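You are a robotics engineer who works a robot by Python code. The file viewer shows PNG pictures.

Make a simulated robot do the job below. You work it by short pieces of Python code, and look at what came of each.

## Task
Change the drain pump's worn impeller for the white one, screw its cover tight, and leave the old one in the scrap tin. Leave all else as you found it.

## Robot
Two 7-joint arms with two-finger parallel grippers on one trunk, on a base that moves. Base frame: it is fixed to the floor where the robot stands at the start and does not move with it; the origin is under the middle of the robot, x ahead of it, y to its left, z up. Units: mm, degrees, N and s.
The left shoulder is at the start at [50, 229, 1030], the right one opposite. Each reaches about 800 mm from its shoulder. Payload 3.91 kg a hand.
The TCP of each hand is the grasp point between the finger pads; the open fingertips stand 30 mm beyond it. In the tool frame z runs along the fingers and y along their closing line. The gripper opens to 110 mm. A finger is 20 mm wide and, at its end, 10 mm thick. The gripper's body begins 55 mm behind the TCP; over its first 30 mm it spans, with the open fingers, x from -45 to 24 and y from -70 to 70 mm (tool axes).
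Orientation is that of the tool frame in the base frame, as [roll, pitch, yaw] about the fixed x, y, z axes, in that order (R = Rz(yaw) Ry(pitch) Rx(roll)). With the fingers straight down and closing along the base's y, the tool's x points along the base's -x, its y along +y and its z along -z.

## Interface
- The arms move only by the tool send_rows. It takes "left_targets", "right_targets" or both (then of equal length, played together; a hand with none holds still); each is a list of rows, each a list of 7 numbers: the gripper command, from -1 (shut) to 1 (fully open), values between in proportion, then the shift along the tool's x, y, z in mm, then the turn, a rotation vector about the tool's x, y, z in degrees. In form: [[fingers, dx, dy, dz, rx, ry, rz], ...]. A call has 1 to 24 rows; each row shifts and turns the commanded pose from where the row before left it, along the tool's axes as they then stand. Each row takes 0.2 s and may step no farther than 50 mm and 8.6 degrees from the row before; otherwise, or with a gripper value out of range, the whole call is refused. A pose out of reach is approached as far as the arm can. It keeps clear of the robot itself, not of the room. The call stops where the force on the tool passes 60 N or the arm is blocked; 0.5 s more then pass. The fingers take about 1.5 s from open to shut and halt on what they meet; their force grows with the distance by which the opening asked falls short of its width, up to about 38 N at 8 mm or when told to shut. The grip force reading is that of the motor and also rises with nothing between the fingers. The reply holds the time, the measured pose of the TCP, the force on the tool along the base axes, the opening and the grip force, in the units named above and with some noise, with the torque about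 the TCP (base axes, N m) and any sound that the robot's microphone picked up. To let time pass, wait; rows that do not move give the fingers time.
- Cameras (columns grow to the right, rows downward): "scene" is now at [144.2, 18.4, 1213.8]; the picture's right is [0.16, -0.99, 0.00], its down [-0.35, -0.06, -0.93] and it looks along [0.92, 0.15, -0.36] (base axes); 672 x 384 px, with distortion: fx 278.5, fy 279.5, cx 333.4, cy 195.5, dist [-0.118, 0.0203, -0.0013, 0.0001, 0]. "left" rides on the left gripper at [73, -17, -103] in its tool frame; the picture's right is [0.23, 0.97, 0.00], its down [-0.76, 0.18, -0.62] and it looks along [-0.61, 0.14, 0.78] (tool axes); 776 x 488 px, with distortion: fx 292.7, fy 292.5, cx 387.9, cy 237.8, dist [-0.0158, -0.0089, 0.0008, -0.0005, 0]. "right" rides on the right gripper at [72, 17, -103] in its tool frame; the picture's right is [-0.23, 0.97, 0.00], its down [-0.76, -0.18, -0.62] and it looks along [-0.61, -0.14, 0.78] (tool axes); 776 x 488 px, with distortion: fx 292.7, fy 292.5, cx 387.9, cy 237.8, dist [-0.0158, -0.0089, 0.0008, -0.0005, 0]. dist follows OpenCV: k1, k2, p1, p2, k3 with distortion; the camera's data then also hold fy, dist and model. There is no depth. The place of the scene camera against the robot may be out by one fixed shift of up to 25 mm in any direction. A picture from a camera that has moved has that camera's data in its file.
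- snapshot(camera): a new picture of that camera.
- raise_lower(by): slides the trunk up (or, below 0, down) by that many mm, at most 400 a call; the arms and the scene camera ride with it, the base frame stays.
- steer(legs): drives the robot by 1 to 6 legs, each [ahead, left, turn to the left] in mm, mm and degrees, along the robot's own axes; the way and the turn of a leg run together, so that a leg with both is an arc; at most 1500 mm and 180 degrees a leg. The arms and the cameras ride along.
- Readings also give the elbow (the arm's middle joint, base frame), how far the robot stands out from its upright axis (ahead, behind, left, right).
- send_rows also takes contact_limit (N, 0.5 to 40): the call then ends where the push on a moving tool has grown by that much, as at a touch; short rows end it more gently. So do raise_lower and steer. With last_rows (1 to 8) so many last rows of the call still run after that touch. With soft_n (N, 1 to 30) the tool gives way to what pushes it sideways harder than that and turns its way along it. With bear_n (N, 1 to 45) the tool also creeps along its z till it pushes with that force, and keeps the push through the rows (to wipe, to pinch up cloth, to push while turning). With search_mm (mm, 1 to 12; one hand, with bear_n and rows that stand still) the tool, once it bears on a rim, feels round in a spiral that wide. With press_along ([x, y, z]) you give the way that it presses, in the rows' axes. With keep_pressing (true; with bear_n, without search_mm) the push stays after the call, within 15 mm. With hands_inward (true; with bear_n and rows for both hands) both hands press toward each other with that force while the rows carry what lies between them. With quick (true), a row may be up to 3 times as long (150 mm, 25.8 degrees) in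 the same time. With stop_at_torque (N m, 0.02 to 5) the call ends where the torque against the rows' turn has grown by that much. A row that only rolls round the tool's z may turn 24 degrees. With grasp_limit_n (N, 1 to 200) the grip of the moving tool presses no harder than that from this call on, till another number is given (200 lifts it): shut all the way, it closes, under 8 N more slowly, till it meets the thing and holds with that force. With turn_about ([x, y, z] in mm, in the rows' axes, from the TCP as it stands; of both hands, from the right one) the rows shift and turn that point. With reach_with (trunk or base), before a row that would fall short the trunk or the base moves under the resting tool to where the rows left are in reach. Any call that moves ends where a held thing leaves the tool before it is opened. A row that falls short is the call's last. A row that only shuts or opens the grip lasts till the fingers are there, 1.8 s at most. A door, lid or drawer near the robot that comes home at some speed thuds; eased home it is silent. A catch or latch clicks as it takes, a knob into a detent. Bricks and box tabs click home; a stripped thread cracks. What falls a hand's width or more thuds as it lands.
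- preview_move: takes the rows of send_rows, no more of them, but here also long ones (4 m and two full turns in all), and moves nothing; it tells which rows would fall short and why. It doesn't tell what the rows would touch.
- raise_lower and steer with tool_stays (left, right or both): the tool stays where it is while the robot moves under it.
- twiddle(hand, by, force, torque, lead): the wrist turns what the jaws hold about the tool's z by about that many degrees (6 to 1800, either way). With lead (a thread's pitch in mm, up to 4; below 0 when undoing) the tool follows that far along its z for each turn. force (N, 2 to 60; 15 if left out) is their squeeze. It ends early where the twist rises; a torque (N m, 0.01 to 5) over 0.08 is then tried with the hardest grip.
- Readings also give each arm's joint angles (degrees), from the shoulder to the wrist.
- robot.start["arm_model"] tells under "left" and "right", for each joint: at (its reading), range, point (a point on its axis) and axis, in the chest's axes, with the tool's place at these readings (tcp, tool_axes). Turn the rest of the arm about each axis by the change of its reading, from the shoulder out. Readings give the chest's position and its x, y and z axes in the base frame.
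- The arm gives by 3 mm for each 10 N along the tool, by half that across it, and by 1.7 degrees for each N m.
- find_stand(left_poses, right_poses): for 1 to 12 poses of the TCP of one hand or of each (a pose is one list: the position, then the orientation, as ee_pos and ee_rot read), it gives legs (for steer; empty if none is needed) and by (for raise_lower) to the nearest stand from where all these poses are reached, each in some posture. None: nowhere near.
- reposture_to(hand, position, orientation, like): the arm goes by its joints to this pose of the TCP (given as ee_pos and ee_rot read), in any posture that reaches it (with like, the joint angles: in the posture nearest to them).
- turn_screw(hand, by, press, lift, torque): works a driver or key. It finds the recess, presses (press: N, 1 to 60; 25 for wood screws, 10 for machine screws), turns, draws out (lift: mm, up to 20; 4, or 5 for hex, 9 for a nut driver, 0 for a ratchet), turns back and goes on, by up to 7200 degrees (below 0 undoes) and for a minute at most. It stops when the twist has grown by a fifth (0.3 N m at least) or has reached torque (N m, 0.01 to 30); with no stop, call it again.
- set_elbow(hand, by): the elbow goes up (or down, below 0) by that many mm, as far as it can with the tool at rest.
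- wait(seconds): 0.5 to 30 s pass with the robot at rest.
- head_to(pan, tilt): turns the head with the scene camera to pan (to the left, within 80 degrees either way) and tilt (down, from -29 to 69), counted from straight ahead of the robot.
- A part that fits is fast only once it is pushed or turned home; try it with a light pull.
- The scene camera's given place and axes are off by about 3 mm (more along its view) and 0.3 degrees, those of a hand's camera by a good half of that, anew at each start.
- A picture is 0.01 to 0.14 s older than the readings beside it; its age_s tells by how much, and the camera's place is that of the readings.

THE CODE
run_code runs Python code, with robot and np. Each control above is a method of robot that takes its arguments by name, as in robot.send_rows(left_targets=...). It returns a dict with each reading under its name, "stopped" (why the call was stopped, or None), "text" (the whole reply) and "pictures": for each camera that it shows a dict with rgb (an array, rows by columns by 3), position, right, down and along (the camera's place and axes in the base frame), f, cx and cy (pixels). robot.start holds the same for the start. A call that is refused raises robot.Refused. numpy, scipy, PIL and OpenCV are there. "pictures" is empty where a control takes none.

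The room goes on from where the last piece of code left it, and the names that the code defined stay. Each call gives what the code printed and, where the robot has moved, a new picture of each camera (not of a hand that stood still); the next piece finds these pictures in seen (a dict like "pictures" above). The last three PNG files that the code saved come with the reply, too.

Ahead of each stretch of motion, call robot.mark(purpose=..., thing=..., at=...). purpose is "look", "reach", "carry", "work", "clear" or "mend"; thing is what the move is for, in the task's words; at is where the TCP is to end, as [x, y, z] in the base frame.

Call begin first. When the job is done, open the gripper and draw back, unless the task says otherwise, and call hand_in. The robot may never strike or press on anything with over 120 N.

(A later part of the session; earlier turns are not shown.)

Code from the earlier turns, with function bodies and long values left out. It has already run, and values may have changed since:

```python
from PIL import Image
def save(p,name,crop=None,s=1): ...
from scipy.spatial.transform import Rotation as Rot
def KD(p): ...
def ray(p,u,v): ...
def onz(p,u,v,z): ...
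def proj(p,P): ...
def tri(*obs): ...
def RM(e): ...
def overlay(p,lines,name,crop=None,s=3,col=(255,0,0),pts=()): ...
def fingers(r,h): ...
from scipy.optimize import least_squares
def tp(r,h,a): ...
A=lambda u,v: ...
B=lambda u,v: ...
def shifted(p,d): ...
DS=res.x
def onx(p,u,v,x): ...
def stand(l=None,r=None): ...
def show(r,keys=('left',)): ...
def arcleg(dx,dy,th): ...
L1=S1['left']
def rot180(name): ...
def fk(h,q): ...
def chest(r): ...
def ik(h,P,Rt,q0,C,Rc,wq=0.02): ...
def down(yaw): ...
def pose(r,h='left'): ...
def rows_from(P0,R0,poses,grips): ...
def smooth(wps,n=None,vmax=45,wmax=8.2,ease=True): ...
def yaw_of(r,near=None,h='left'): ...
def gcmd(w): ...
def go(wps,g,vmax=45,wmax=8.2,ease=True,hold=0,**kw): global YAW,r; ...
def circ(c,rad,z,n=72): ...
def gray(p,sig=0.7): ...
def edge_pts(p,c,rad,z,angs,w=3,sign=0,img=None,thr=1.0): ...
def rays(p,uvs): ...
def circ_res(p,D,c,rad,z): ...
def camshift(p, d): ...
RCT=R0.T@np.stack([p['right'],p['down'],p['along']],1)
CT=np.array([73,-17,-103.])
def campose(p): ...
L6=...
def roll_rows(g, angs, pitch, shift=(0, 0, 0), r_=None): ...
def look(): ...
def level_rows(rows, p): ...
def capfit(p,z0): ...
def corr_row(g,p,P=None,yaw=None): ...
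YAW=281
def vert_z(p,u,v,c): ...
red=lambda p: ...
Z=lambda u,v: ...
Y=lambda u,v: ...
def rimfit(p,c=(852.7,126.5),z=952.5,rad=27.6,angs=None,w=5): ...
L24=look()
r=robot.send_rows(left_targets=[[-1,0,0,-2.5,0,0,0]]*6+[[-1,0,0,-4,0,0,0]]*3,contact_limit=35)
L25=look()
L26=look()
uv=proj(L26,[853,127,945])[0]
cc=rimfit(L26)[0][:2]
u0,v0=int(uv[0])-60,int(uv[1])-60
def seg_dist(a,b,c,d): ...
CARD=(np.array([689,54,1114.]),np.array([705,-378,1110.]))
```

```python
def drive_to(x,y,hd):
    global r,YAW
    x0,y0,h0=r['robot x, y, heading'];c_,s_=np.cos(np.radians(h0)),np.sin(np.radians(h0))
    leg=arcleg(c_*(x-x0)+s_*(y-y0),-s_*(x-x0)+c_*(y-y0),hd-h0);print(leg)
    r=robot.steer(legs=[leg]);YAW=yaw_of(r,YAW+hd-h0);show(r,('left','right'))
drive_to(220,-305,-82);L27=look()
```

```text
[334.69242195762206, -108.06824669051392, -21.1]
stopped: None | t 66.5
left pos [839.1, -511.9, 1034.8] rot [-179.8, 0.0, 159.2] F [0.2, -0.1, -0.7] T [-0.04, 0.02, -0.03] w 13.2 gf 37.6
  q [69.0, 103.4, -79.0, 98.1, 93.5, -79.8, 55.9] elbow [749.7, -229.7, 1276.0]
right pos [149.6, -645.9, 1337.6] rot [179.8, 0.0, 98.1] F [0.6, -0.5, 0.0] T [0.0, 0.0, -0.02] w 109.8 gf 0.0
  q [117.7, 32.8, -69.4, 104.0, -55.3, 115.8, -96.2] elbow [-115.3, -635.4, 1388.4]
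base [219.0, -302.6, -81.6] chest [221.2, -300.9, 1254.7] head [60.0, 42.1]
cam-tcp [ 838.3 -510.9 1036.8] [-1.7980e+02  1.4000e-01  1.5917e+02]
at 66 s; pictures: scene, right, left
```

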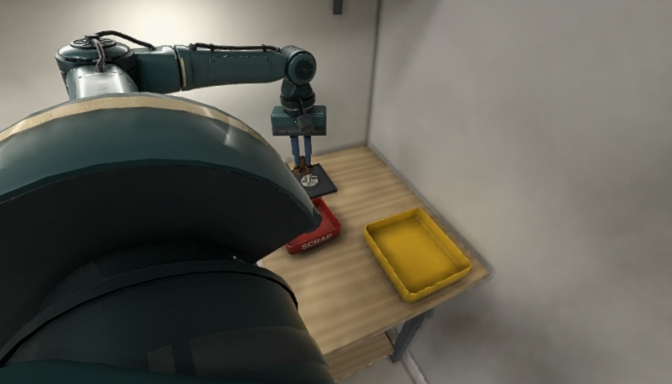

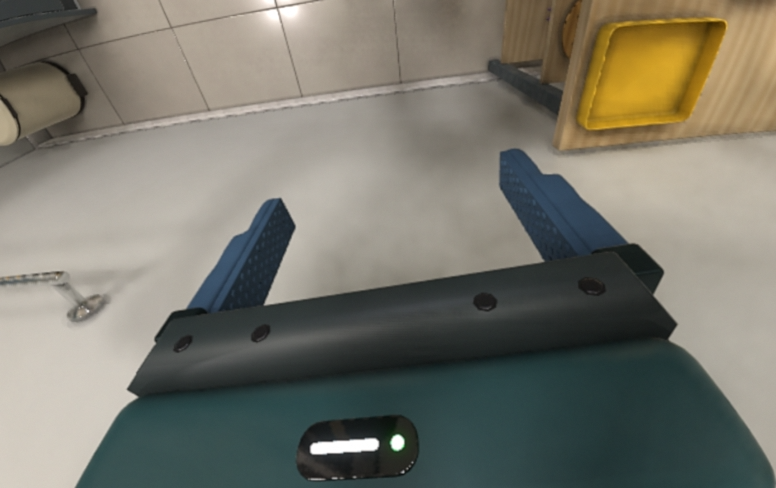

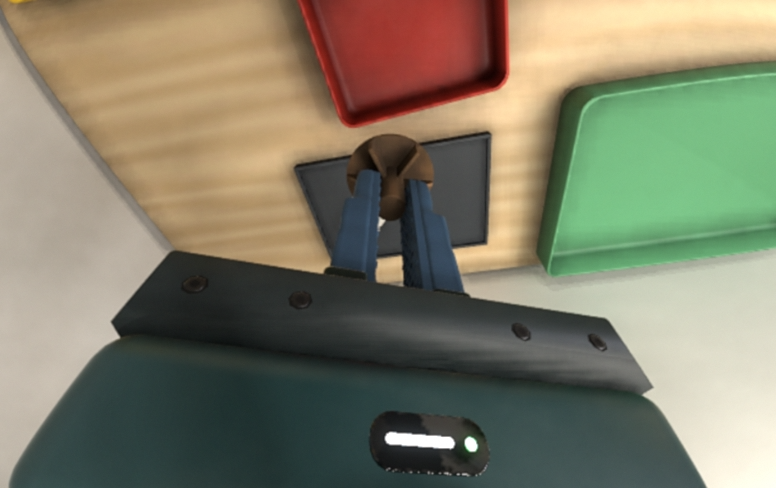

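```python
S27=seen['scene'];s27=shifted(S27,DS)
print([onz(L27,*uv,881).round() for uv in((347,127),(508,86),(300,0),(508,0))])
print([onz(s27,*uv,881).round() for uv in((340,227),(322,199),(297,243))])
print(tri((L27,347,127),(L1,352,265)),tri((L27,508,86),(L1,379,231)))
print('mat',[onz(L27,*uv,857).round() for uv in((294,166),(491,131),(487,245))])
print('white',onz(s27,309.5,181,862).round())
save(S27,'a.png',(270,150,360,260),9)
```

```text
[array([ 841., -548.,  881.]), array([ 826., -412.,  881.]), array([ 751., -561.,  881.]), array([ 770., -418.,  881.])]
[array([ 726., -560.,  881.]), array([ 835., -554.,  881.]), array([ 718., -451.,  881.])]
(array([ 842.7, -549.3,  874. ]), [0.4, 0.4]) (array([ 823.2, -412.2,  876.4]), [3.9, 3.9])
mat [array([ 880., -616.,  857.]), array([ 870., -416.,  857.]), array([1015., -410.,  857.])]
white [ 941. -553.  862.]
at 66 s; pictures: a.png
```

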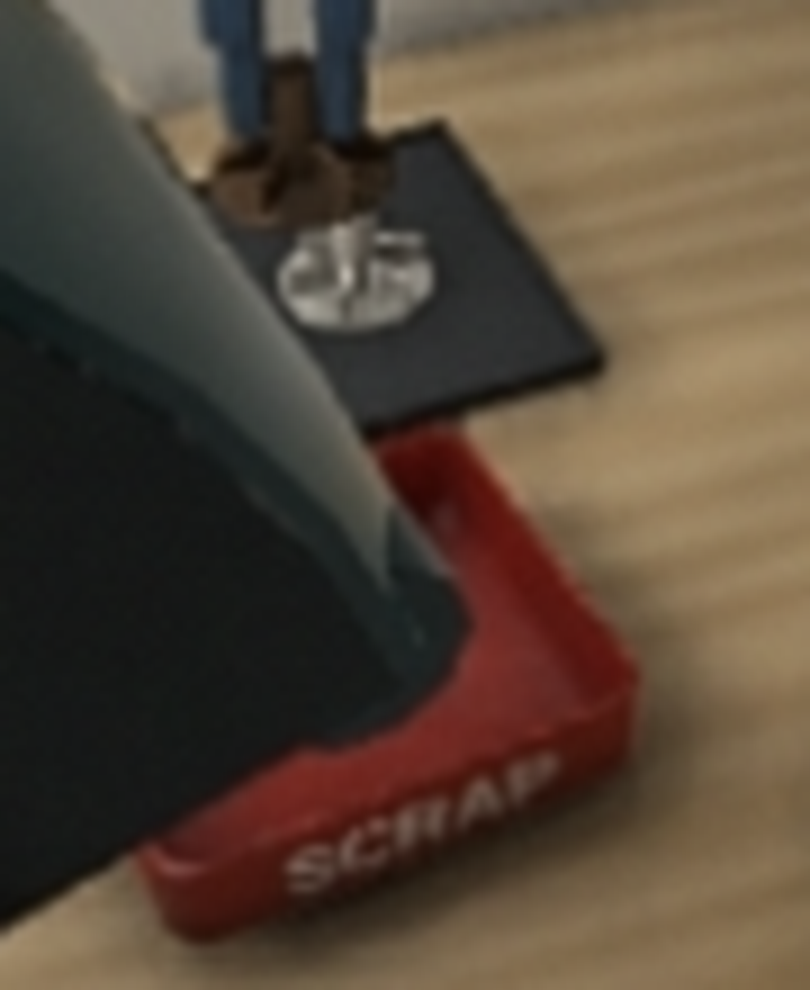

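```python
robot.mark(purpose='carry',thing="worn impeller",at=[785,-494,899])
go([[792,-497,965,168],[785,-494,912,170]],-1,vmax=32)
if not r['stopped']:
    r=robot.send_rows(left_targets=[[-1,0,0,3,0,0,0]]*2+[[-1,0,0,2,0,0,0]]*8,contact_limit=2.5);show(r)
L28=look()
```

```text
stopped: None | t 68.0
left pos [781.5, -493.8, 911.5] rot [179.9, 0.3, 169.8] F [0.0, -0.5, 0.6] T [0.01, -0.01, -0.01] w 13.2 gf 37.5
  q [58.8, 100.0, -93.1, 105.7, 85.4, -56.1, 78.6] elbow [753.5, -242.9, 1268.4]
base [218.3, -301.4, -82.1] chest [220.1, -302.0, 1254.0] head [60.0, 42.1]
  >> left joints allow a turn about the tool's z of: [250.0, -90.0]
stopped: stopped in row 6 (left hand): the force on the tool changed by as much as was asked; the commanded pose now lies on the row's line, as far along as the tool got | t 69.7
left pos [783.2, -494.8, 901.7] rot [180.0, 0.3, 169.8] F [0.1, -0.1, 0.3] T [-0.01, -0.02, -0.01] w 13.2 gf 38.8
  q [58.0, 98.8, -93.8, 104.4, 85.2, -54.5, 78.7] elbow [758.7, -252.0, 1268.7]
base [218.3, -301.4, -82.1] chest [220.1, -302.0, 1253.9] head [60.0, 42.1]
  >> left joints allow a turn about the tool's z of: [250.0, -90.0]
  >> stopped in row 6 (left hand): the force on the tool changed by as much as was asked; the commanded pose now lies on the row's line, as far along as the tool got
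cam-tcp [ 783.5 -493.1  903.5] [179.85   0.29 169.75]
at 70 s; pictures: scene, left
```

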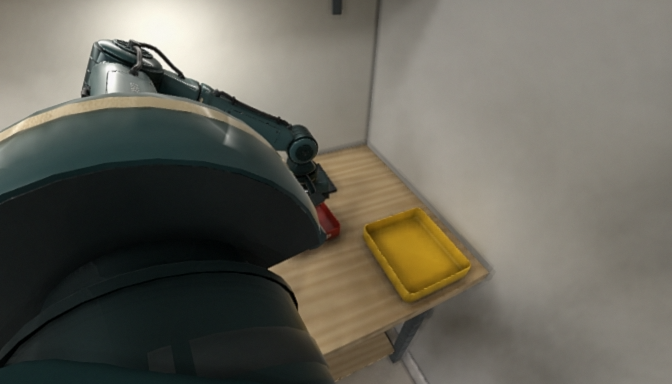

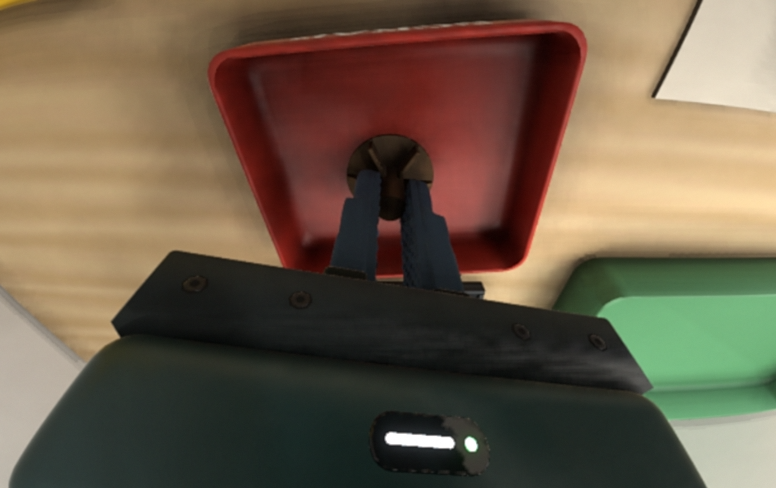

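```python
robot.mark(purpose='clear',thing="worn impeller",at=[785,-494,945])
g40=gcmd(44)
r=robot.send_rows(left_targets=[[g40,0,0,0,0,0,0],[g40,0,0,-12,0,0,0],[g40,0,0,-24,0,0,0]]);show(r);L29=look()
robot.mark(purpose='reach',thing="white impeller",at=[943,-548,908])
go([[830,-510,968,166],[915,-540,962,160]],g40,vmax=40);L30=look()
uv=proj(L30,[943,-548,872])[0];print(uv)
save(L30,'a.png',(int(uv[0])-60,int(uv[1])-60,int(uv[0])+60,int(uv[1])+60),9)
save(L29,'b.png')
```

```text
stopped: None | t 71.3
left pos [782.0, -494.9, 938.4] rot [180.0, 0.3, 169.8] F [-0.4, 0.3, 0.5] T [-0.03, -0.01, -0.03] w 44.5 gf 0.0
  q [59.7, 102.5, -89.5, 107.8, 86.8, -60.3, 77.9] elbow [752.9, -234.9, 1279.1]
base [218.3, -301.4, -82.1] chest [220.3, -302.1, 1254.0] head [60.0, 42.1]
  >> left joints allow a turn about the tool's z of: [250.0, -90.0]
cam-tcp [ 782.8 -494.6  939.4] [179.88   0.2  169.72]
stopped: None | t 72.7
left pos [915.9, -539.4, 962.6] rot [-179.9, -0.4, 159.9] F [0.2, 0.2, 0.5] T [-0.03, -0.02, 0.01] w 44.5 gf 0.0
  q [62.1, 89.1, -81.5, 69.8, 97.0, -71.9, 41.3] elbow [761.9, -294.2, 1244.0]
base [218.3, -301.4, -82.1] chest [220.2, -302.1, 1254.0] head [60.0, 42.1]
  >> left joints allow a turn about the tool's z of: [210.0, -130.0]
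cam-tcp [ 917.9 -538.6  963.8] [179.98  -0.41 159.98]
[379.23195345 181.45678658]
at 73 s; pictures: scene, left, a.png, b.png
```

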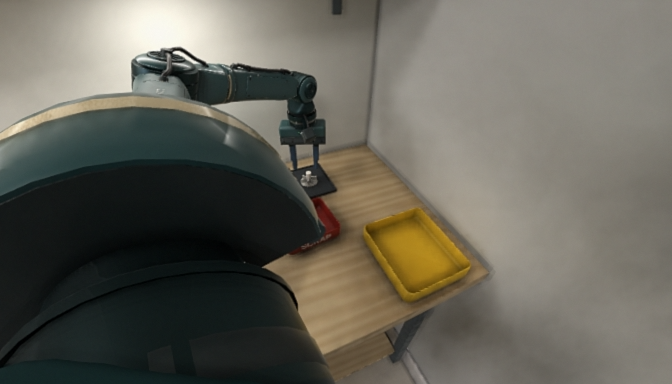

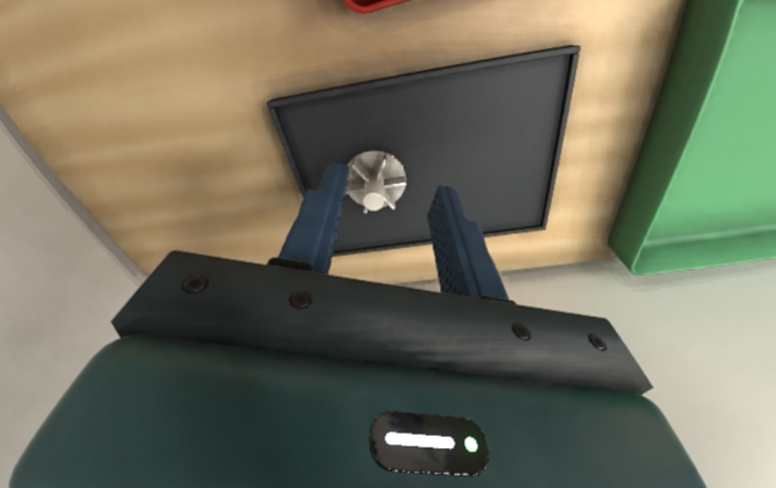

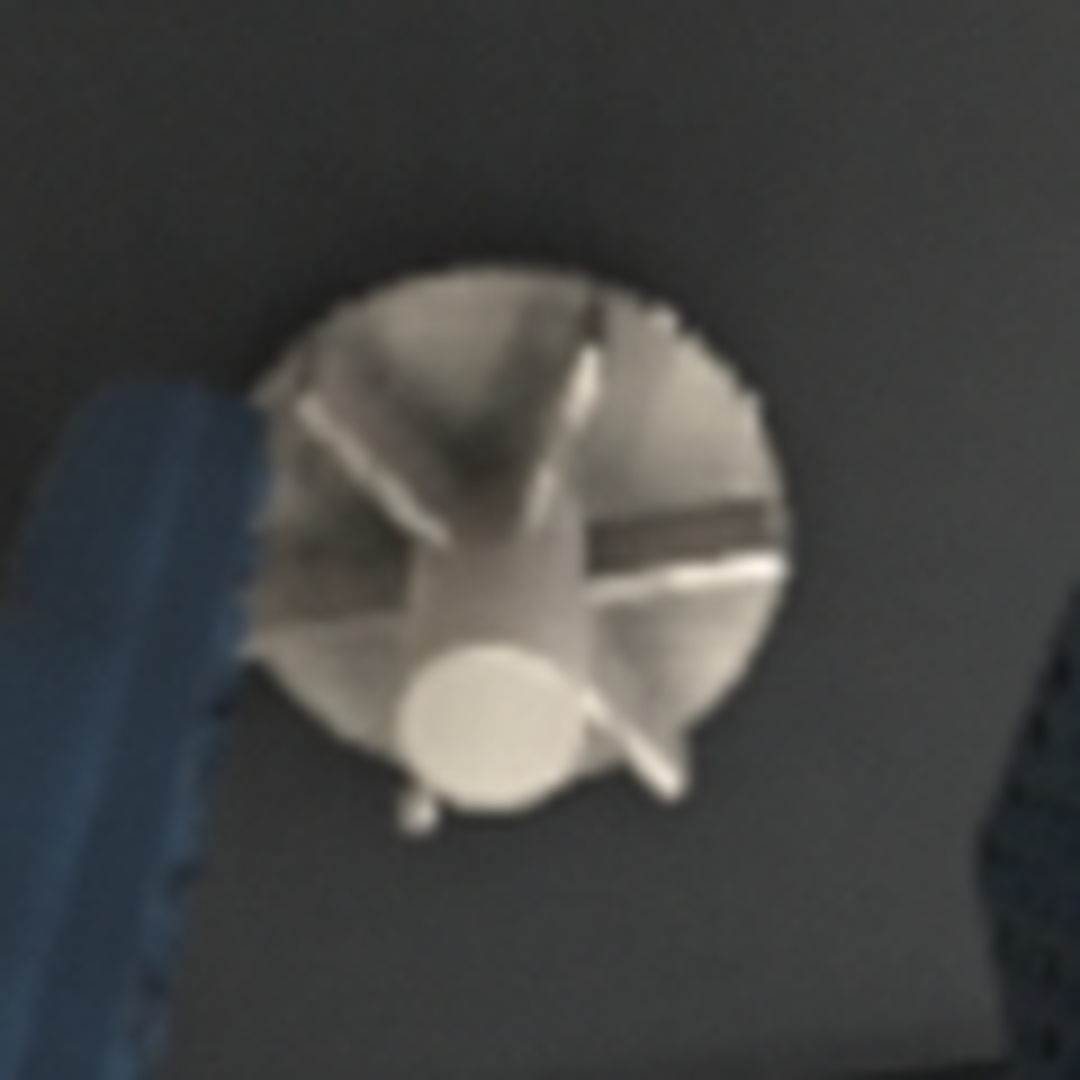

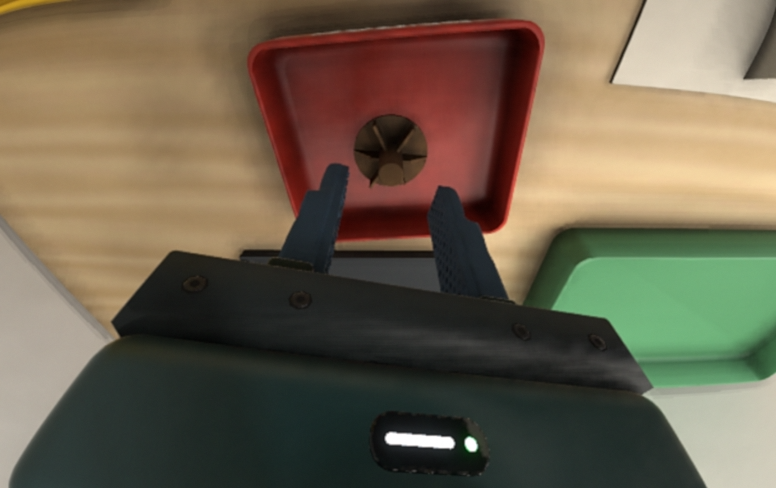

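```python
def toolcam(p):
    # the same picture in a frame at the TCP: x toward the camera's far side flipped as for yaw 180 (x ahead, y left, z up)
    F=down(180);Rc_=F@RCT;q=dict(p);q['position']=F@CT;q['right'],q['down'],q['along']=Rc_.T;return q
T27=toolcam(L27)
e=edge_pts(T27,(-.5,.9),24,-44,range(105,256,5),w=5,sign=1,thr=4);De=rays(T27,e)
s=least_squares(lambda x:circ_res(T27,De,np.array([-.5,x[2]]),x[0],x[1]),[24,-44,.9],loss='cauchy',f_scale=.2);print('old disc',s.x.round(2),len(e))
RD,ZD=s.x[0],s.x[1]
T24=toolcam(L24);print('rim in tool at seat',rimfit(T24,(-.5,.9),-30.4))
def impfit(p,c,zd,angs_d,angs_h,dz=31,rd=None,w=5):
    rd=rd or RD
    e=edge_pts(p,c,rd,zd,angs_d,w=w,sign=-1,thr=6);h=edge_pts(p,c,7.3,zd+dz,angs_h,w=w,sign=-1,thr=4)
    De,Dh=rays(p,e),rays(p,h)
    f=lambda x:np.r_[circ_res(p,De,x[:2],rd,x[2]),circ_res(p,Dh,x[:2],x[4],x[3])]
    s=least_squares(f,[*c,zd,zd+dz,7.3],loss='cauchy',f_scale=.2);return s.x.round(2),len(e),len(h)
c0=onz(L30,374,181,859)[:2];print(c0,onz(L30,373.3,201.5,890))
x,_,_=o=impfit(L30,c0,859,list(range(0,215,5)),range(0,360,12));print(o)
overlay(L30,[circ(x[:2],RD,x[2]),circ(x[:2],x[4],x[3])],'a.png',(330,135,420,225),10)
```

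```text
old disc [ 23.95 -46.19   0.86] 20
rim in tool at seat (array([-0.57,  0.76, 27.62]), 44, np.float64(0.06))
[ 948.67263896 -553.23835713] [ 948.78770017 -552.62912626  890.        ]
(array([ 945.64, -552.09,  864.72,  895.33,    7.11]), 40, 30)
at 73 s; pictures: a.png
```

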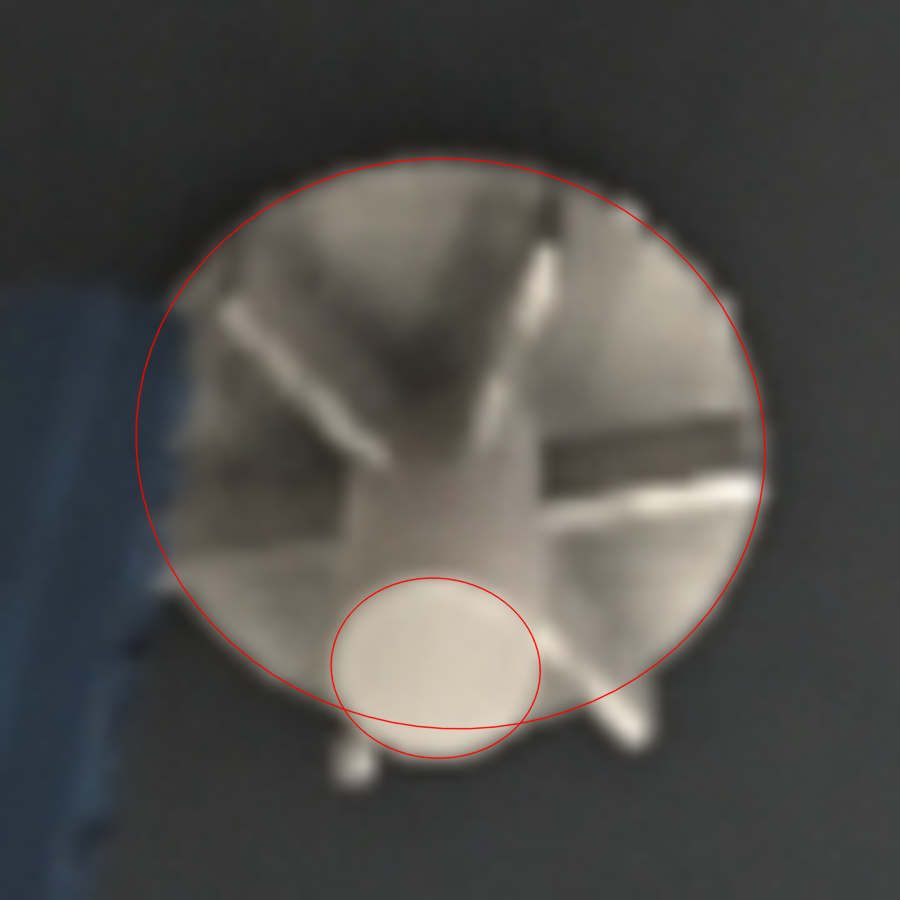

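```python
go([[938,-549,948,160],[946,-554,932,160]],(g40,gcmd(36)),vmax=12);L31=look()
c0=np.array([947.5,-552.7])
x,_,_=o=impfit(L31,c0,861,list(range(70,250,5)),range(0,360,12));print(o)
uv=proj(L31,[947,-553,872])[0].astype(int)
overlay(L31,[circ(x[:2],RD,x[2]),circ(x[:2],x[4],x[3])],'a.png',(uv[0]-55,uv[1]-55,uv[0]+55,uv[1]+55),9)
```

```text
stopped: None | t 74.3
left pos [946.8, -553.4, 931.2] rot [179.8, -0.1, 160.0] F [-0.3, -0.2, 0.0] T [-0.01, 0.0, -0.04] w 35.6 gf 0.0
  q [60.0, 80.4, -81.8, 54.1, 98.7, -70.1, 33.6] elbow [762.0, -339.4, 1221.4]
base [218.3, -301.4, -82.1] chest [220.1, -302.0, 1254.0] head [60.0, 42.1]
  >> left joints allow a turn about the tool's z of: [200.0, -130.0]
cam-tcp [ 947.1 -552.5  932.8] [1.7967e+02 5.0000e-02 1.5996e+02]
(array([ 945.01, -552.77,  864.5 ,  895.12,    7.15]), 36, 28)
at 74 s; pictures: scene, left, a.png
```

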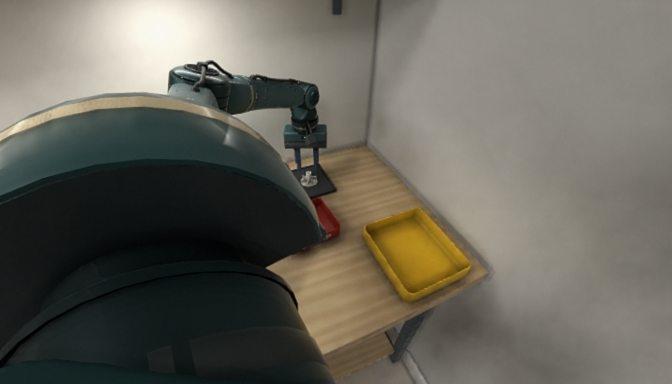

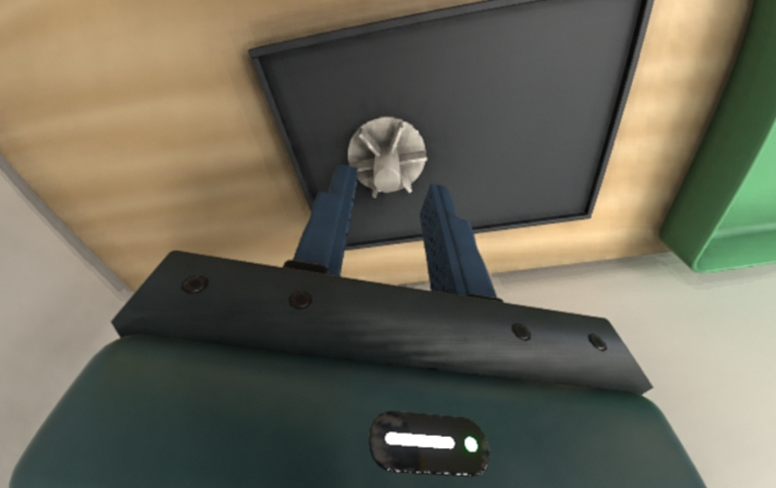

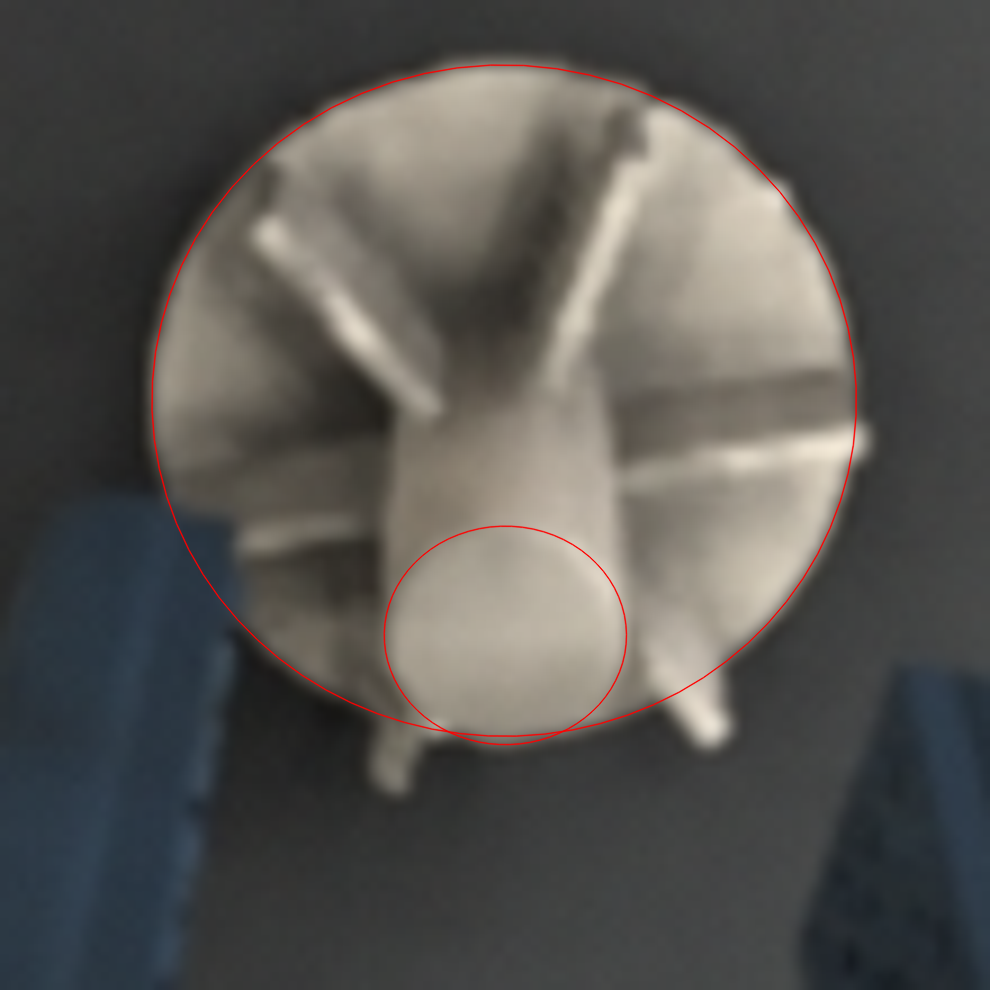

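```python
def impfit2(p,c,zb,angs_d,angs_h,w=5,sg=-1,thr=6,free_h=False):
    e=edge_pts(p,c,24,zb+1,angs_d,w=w,sign=sg,thr=thr);h=edge_pts(p,c,7.25,zb+33,angs_h,w=3,sign=-1,thr=thr*.5)
    De,Dh=rays(p,e),rays(p,h)
    def f(x):
        d=np.minimum(circ_res(p,De,x[:2],24,x[2]),circ_res(p,De,x[:2],24,x[2]+2.5))
        return np.r_[d,circ_res(p,Dh,x[:2],x[4],x[2]+x[3]),0 if free_h else (x[3]-33)*.3]
    s=least_squares(f,[*c,zb,33,7.25],loss='cauchy',f_scale=.2);return s.x.round(2),len(e),len(h)
for p in (L30,L31):
    for fh in (False,True): print(impfit2(p,(946.5,-552.8),861,range(0,360,5),range(0,360,12),free_h=fh))
x=impfit2(L31,(946.5,-552.8),861,range(0,360,5),range(0,360,12))[0]
P,Rt=campose(L31);print('in tool',Rt.T@(np.r_[x[:2],x[2]]-P))
```

```text
(array([ 947.38, -552.43,  859.86,   32.52,    7.25]), 65, 29)
(array([ 947.38, -552.43,  859.88,   32.49,    7.25]), 65, 29)
(array([ 945.98, -552.9 ,  860.54,   32.79,    7.21]), 66, 26)
(array([ 945.98, -552.9 ,  860.55,   32.76,    7.22]), 66, 26)
in tool [ 0.98535926 -1.16931869 72.2222822 ]
at 74 s; pictures: none, as the robot has not moved
```

```python
g30=gcmd(30)
rows=[[g30,0.5,-2.0,8,0,0,0],[g30,0,0,11,0,0,0],[g30,0,0,6.6,0,0,0]]
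rows=level_rows(rows,L31);rows[0][4]*=.7;rows[0][5]*=.7;print(rows)
r=robot.send_rows(left_targets=rows+[[g30,0,0,0,0,0,0]]+[[-1,0,0,0,0,0,0]]*3);show(r);L32=look()
ims=[np.array(Image.fromarray(p['rgb']).crop((335,120,450,235)).resize((805,805),Image.BICUBIC)) for p in (L27,L32)]
Image.fromarray(np.hstack(ims)).save('a.png')
```

```text
[[-0.4545454545454546, 0.5, -2.0, 8, 0.23423390484040965, 0.03675295848804851, 0], [-0.4545454545454546, 0, 0, 11, 0, 0, 0], [-0.4545454545454546, 0, 0, 6.6, 0, 0, 0]]
stopped: None | t 76.8
left pos [944.8, -555.2, 904.4] rot [-179.9, -0.1, 159.9] F [-0.6, 0.2, 0.2] T [0.01, -0.03, -0.01] w 13.3 gf 37.4
  q [56.8, 77.7, -82.1, 50.6, 101.1, -66.7, 31.9] elbow [761.8, -349.2, 1212.0]
base [218.3, -301.4, -82.1] chest [220.1, -302.0, 1254.0] head [60.0, 42.1]
  >> left joints allow a turn about the tool's z of: [200.0, -140.0]
cam-tcp [ 947.1 -555.5  905.9] [-1.7993e+02 -5.0000e-02  1.6008e+02]
at 77 s; pictures: scene, left, a.png
```

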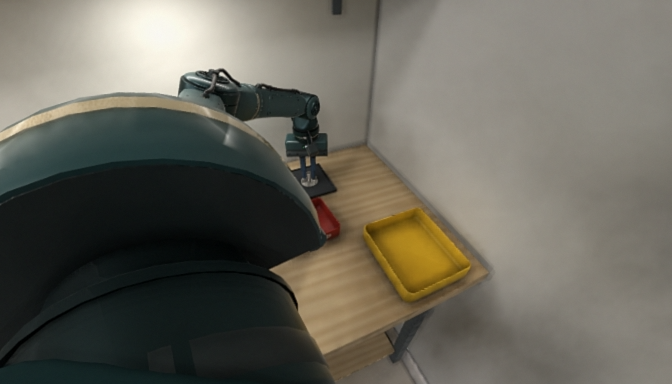

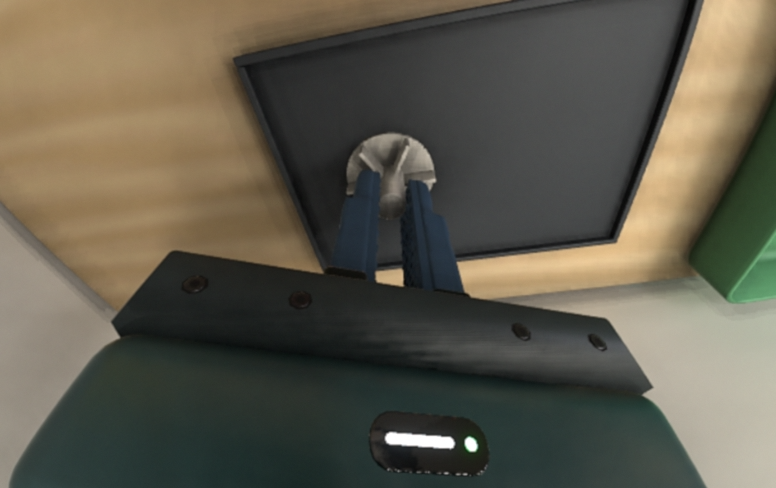

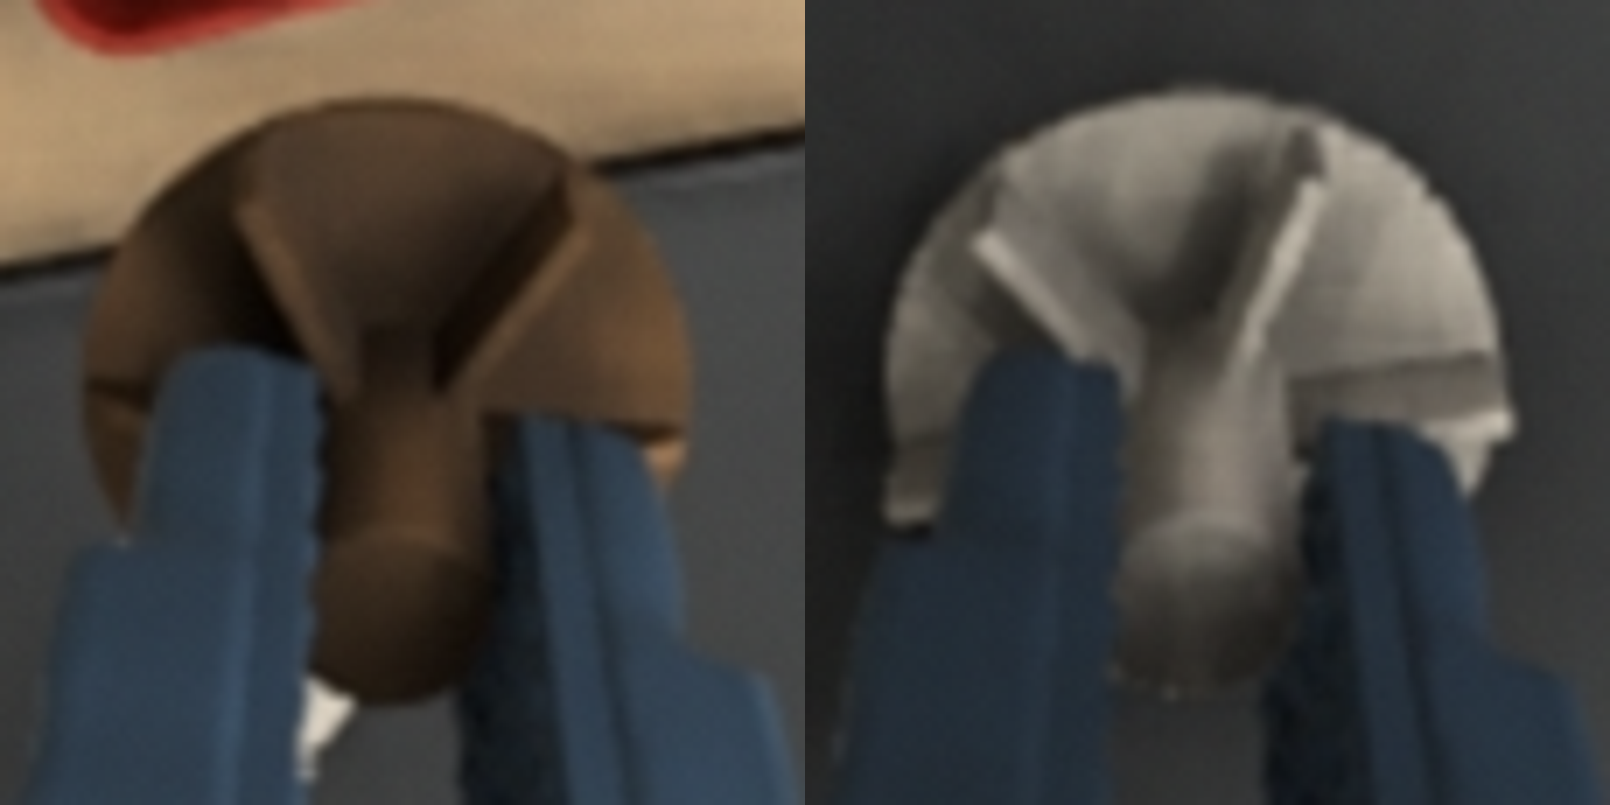

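```python
T32=toolcam(L32)
e=edge_pts(T32,(-1,.9),24,-46,range(95,266,4),w=4,sign=-1,thr=6);De=rays(T32,e)
s=least_squares(lambda x:np.minimum(circ_res(T32,De,x[:2],24,x[2]),circ_res(T32,De,x[:2],24,x[2]+2.5)),[-1,.9,-46],loss='cauchy',f_scale=.2);print('white in hand',s.x.round(2),len(e))
robot.mark(purpose='carry',thing="white impeller",at=[853,126,1010])
go([[944,-555,940,160],[900,-535,1015,160],[842,-508,1037,159]],-1,vmax=40)
drive_to(216,50,-61);L33=look()
```

```text
white in hand [ -1.9    0.69 -42.55] 43
stopped: None | t 78.6
left pos [841.2, -508.1, 1034.0] rot [-179.9, 0.2, 159.4] F [-0.4, 0.5, -0.2] T [0.01, -0.01, -0.02] w 13.3 gf 38.1
  q [66.9, 104.3, -77.4, 98.2, 94.0, -79.2, 55.5] elbow [747.3, -226.2, 1278.2]
base [218.3, -301.4, -82.1] chest [221.0, -303.0, 1251.8] head [60.0, 42.1]
  >> left joints allow a turn about the tool's z of: [220.0, -110.0]
[-335.9612327427133, 109.64676607733257, 21.099999999999994]
stopped: None | t 81.2
left pos [870.6, 81.4, 1035.3] rot [-179.9, 0.2, -179.7] F [0.2, 0.4, -0.6] T [0.01, 0.0, 0.03] w 13.3 gf 38.4
  q [66.8, 104.2, -77.4, 98.1, 93.9, -79.2, 55.5] elbow [685.0, 313.0, 1277.6]
right pos [272.1, -294.5, 1336.5] rot [179.9, 0.0, 118.8] F [-0.2, 0.8, 0.5] T [-0.01, 0.03, -0.02] w 109.8 gf 0.1
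  q [117.9, 32.7, -69.3, 103.6, -55.2, 116.0, -96.3] elbow [22.1, -382.5, 1383.9]
base [216.6, 52.8, -61.1] chest [217.2, 51.7, 1252.0] head [60.0, 42.1]
cam-tcp [ 871.    81.6 1036.1] [-179.95    0.42 -179.72]
at 81 s; pictures: scene, right, left
```

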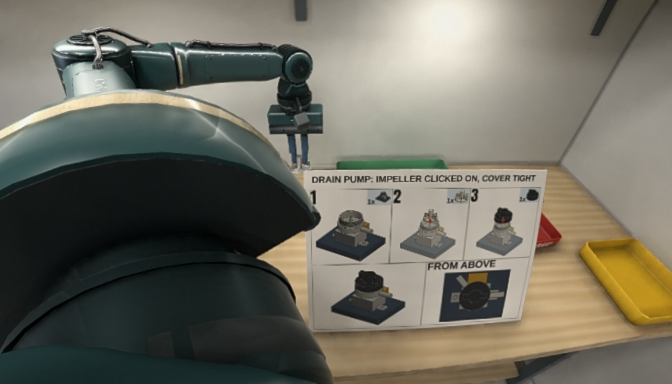

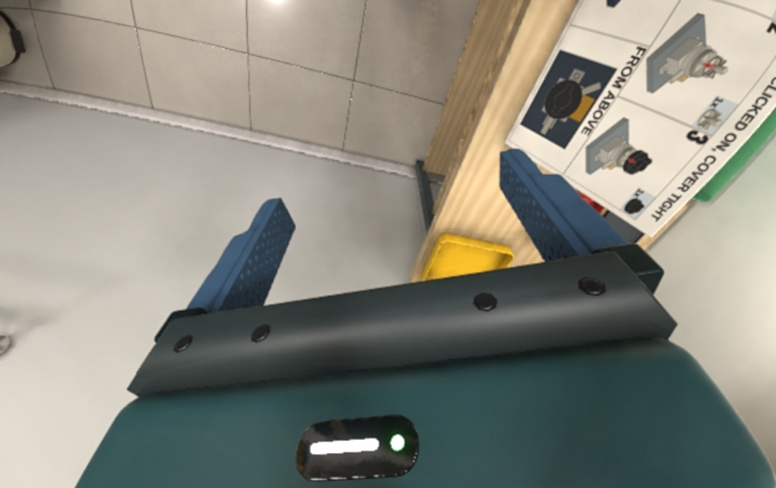

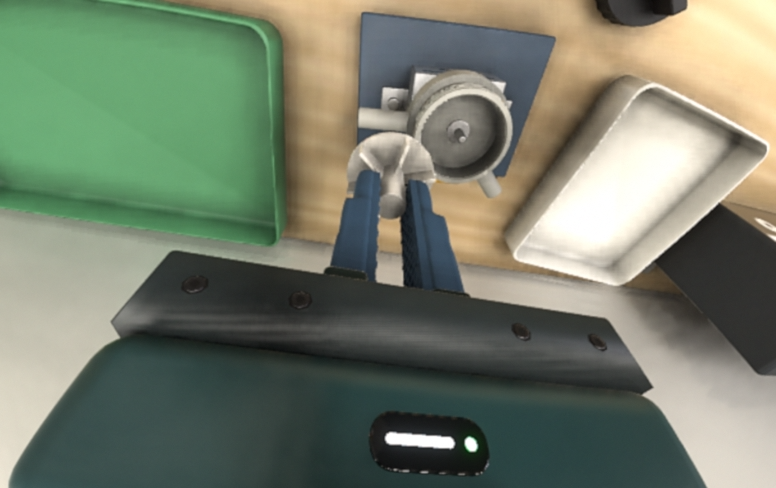

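```python
T33=toolcam(L33);T26=toolcam(L26)
def cfit(p,e,rad,z,c):
    De=rays(p,e);s=least_squares(lambda x:circ_res(p,De,x[:2],x[2],z),[*c,rad],loss='cauchy',f_scale=.2);return s.x.round(2),len(e)
for nm,T,zb,sg in(('old',T27,-46.2,1),('old26',T26,-46.2,0),('white32',T32,-45.4,-1),('white33',T33,-45.4,-1)):
    e=edge_pts(T,(-.8,.9),24,zb,range(100,262,4),w=3,sign=sg,thr=4)
    h=edge_pts(T,(-.8,.9),7.25,zb+33,list(range(-50,51,10))+list(range(130,231,10)),w=3,sign=0,thr=1.5)
    print(nm,'disc',cfit(T,e,24,zb,(-.8,.9)),'hub',cfit(T,h,7.25,zb+33,(-.8,.9)))
print(rimfit(L33),rimfit(L26))
ims=[overlay(p,[circ((-.5,.85),24,-46.2),circ((-.5,.85),7.25,-13.2)],None,(335,120,450,235),7) for p in (T26,T33)]
Image.fromarray(np.hstack(ims)).save('a.png')
```

```text
old disc (array([-0.45,  0.87, 23.99]), 25) hub (array([-0.23,  0.99,  6.66]), 20)
old26 disc (array([-1.21,  1.04, 24.02]), 35) hub (array([-0.84,  1.03,  7.19]), 21)
white32 disc (array([-0.49,  1.07, 24.5 ]), 41) hub (array([-1.54,  1.13,  6.78]), 15)
white33 disc (array([-1.46,  0.78, 24.11]), 40) hub (array([-1.77,  0.31,  6.85]), 20)
(array([853.37, 126.64,  27.77]), 56, np.float64(0.07)) (array([853.71, 127.65,  27.68]), 60, np.float64(0.2))
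at 81 s; pictures: a.png
```

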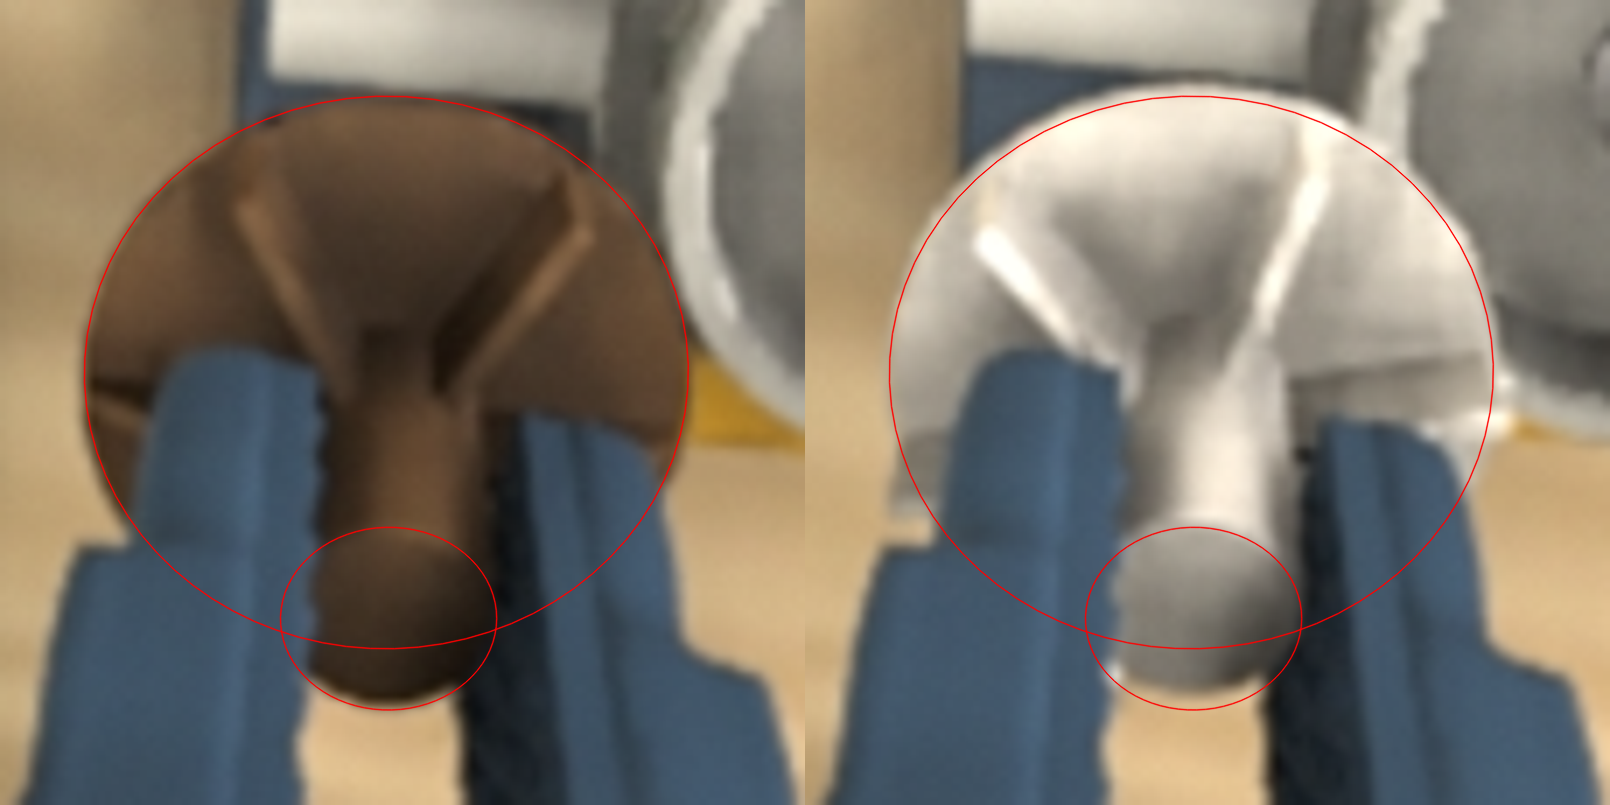

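```python
def go_cam(p,wps,g,**kw):
    # waypoints in the frame of the picture p (its camera-derived TCP), sent as relative rows
    global r,YAW
    P0,R0=campose(p);y0=(np.degrees(np.arctan2(R0[1,0],R0[0,0]))-YAW+180)%360-180+YAW
    sk={k:kw.pop(k) for k in('vmax','wmax','ease') if k in kw}
    X=smooth([list(P0)+[y0]]+[list(w) for w in wps],**sk)
    gs=[g]*len(X) if np.isscalar(g) else list(np.linspace(g[0],g[1],len(X)+1)[1:])
    rows=rows_from(P0,R0,[(x[:3],down(x[3])) for x in X],gs)
    r=robot.send_rows(left_targets=rows,**kw);YAW=yaw_of(r,X[-1][3]);show(r)
go_cam(L33,[[857,119,1020,180],[854.8,125.8,1004,180]],-1,vmax=14);L34=look()
def rim_rel(p,angs=range(100,261,4),rad=27.65,z=952.5,c=(853.2,126.7),w=4):
    e=edge_pts(p,c,rad,z,angs,w=w,sign=1,thr=8);De=rays(p,e)
    s=least_squares(lambda x:circ_res(p,De,x,rad,z),c,loss='cauchy',f_scale=.2)
    P,Rt=campose(p);return s.x.round(2),(s.x-P[:2]).round(2),len(e),np.median(abs(s.fun)).round(2)
for p in (L24,L25,L34): print(rim_rel(p))
c=rim_rel(L34)[0]
overlay(L34,[circ(c,27.65,952.5),circ(c,24,campose(L34)[0][2]-45.4)],'a.png',(320,85,460,235),7)
```

```text
stopped: None | t 82.9
left pos [853.8, 124.5, 1002.9] rot [180.0, -0.2, -179.8] F [0.7, 0.3, 0.2] T [0.0, -0.02, -0.01] w 13.3 gf 37.8
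  q [64.7, 109.9, -85.9, 101.1, 95.0, -69.1, 51.8] elbow [666.9, 334.6, 1297.0]
base [216.5, 53.2, -61.1] chest [217.8, 53.9, 1261.3] head [60.0, 42.1]
  >> left joints allow a turn about the tool's z of: [220.0, -120.0]
cam-tcp [ 854.5  125.5 1002.8] [ 1.7996e+02 -1.2000e-01 -1.7978e+02]
(array([853.05, 126.73]), array([-0.44,  0.92]), 41, np.float64(0.06))
(array([852.72, 126.68]), array([-0.24,  0.07]), 41, np.float64(0.08))
(array([852.45, 127.18]), array([-2.08,  1.72]), 41, np.float64(0.04))
at 83 s; pictures: scene, left, a.png
```

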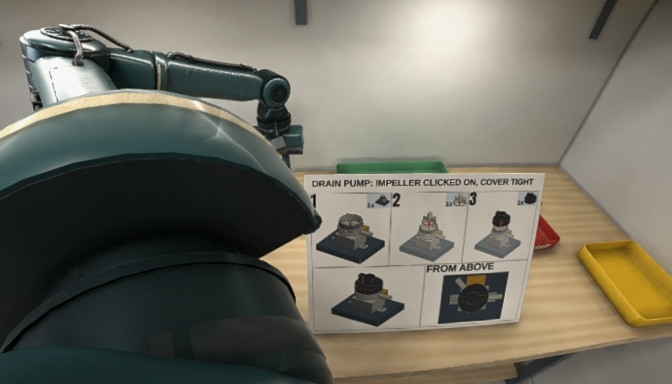

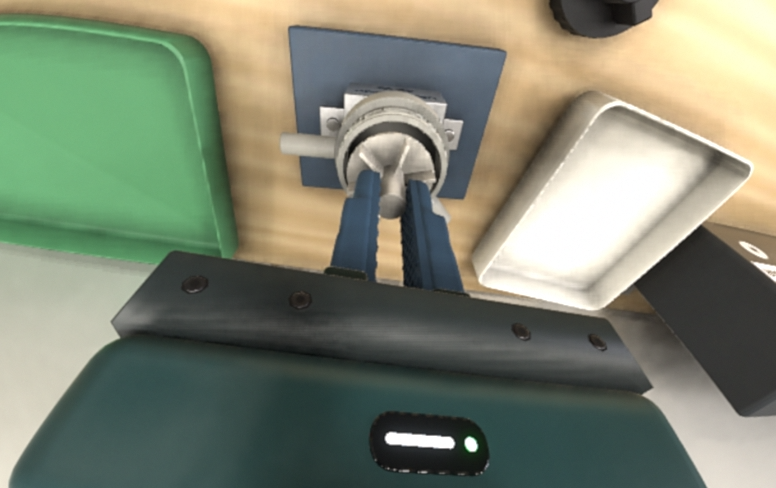

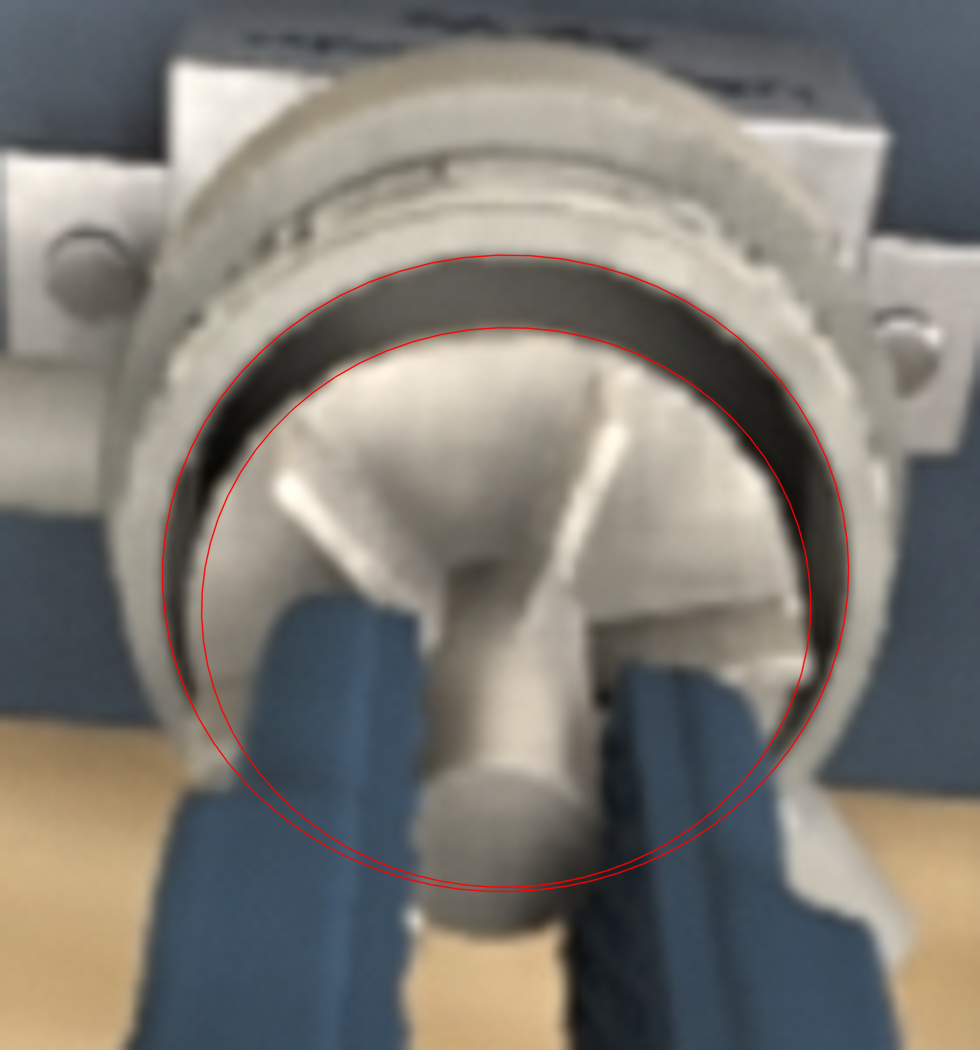

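```python
robot.mark(purpose='work',thing="white impeller",at=[853.5,126,982])
r=robot.send_rows(left_targets=[[-1,.6,.85,2,0,0,0]]+[[-1,0,0,2,0,0,0]]*11,contact_limit=5);show(r);L35=look();print(rim_rel(L35))
save(L35,'a.png',(310,90,470,240),7)
```

```text
stopped: stopped in row 12 (left hand): the force on the tool changed by as much as was asked; the commanded pose now lies on the row's line, as far along as the tool got | t 85.9
left pos [854.3, 125.1, 982.1] rot [-179.9, -0.1, -179.8] F [0.6, -1.1, 0.5] T [-0.01, -0.04, 0.03] w 13.3 gf 37.8
  q [63.5, 108.7, -88.5, 100.3, 94.5, -65.3, 52.0] elbow [669.9, 328.8, 1296.1]
base [216.5, 53.2, -61.1] chest [217.7, 53.8, 1261.3] head [60.0, 42.1]
  >> left joints allow a turn about the tool's z of: [220.0, -120.0]
  >> heard: snap
  >> stopped in row 12 (left hand): the force on the tool changed by as much as was asked; the commanded pose now lies on the row's line, as far along as the tool got
cam-tcp [853.7 125.8 983.8] [-1.7990e+02 -5.0000e-02 -1.7976e+02]
(array([852.53, 126.65]), array([-1.21,  0.81]), 41, np.float64(0.09))
at 86 s; pictures: scene, left, a.png
```

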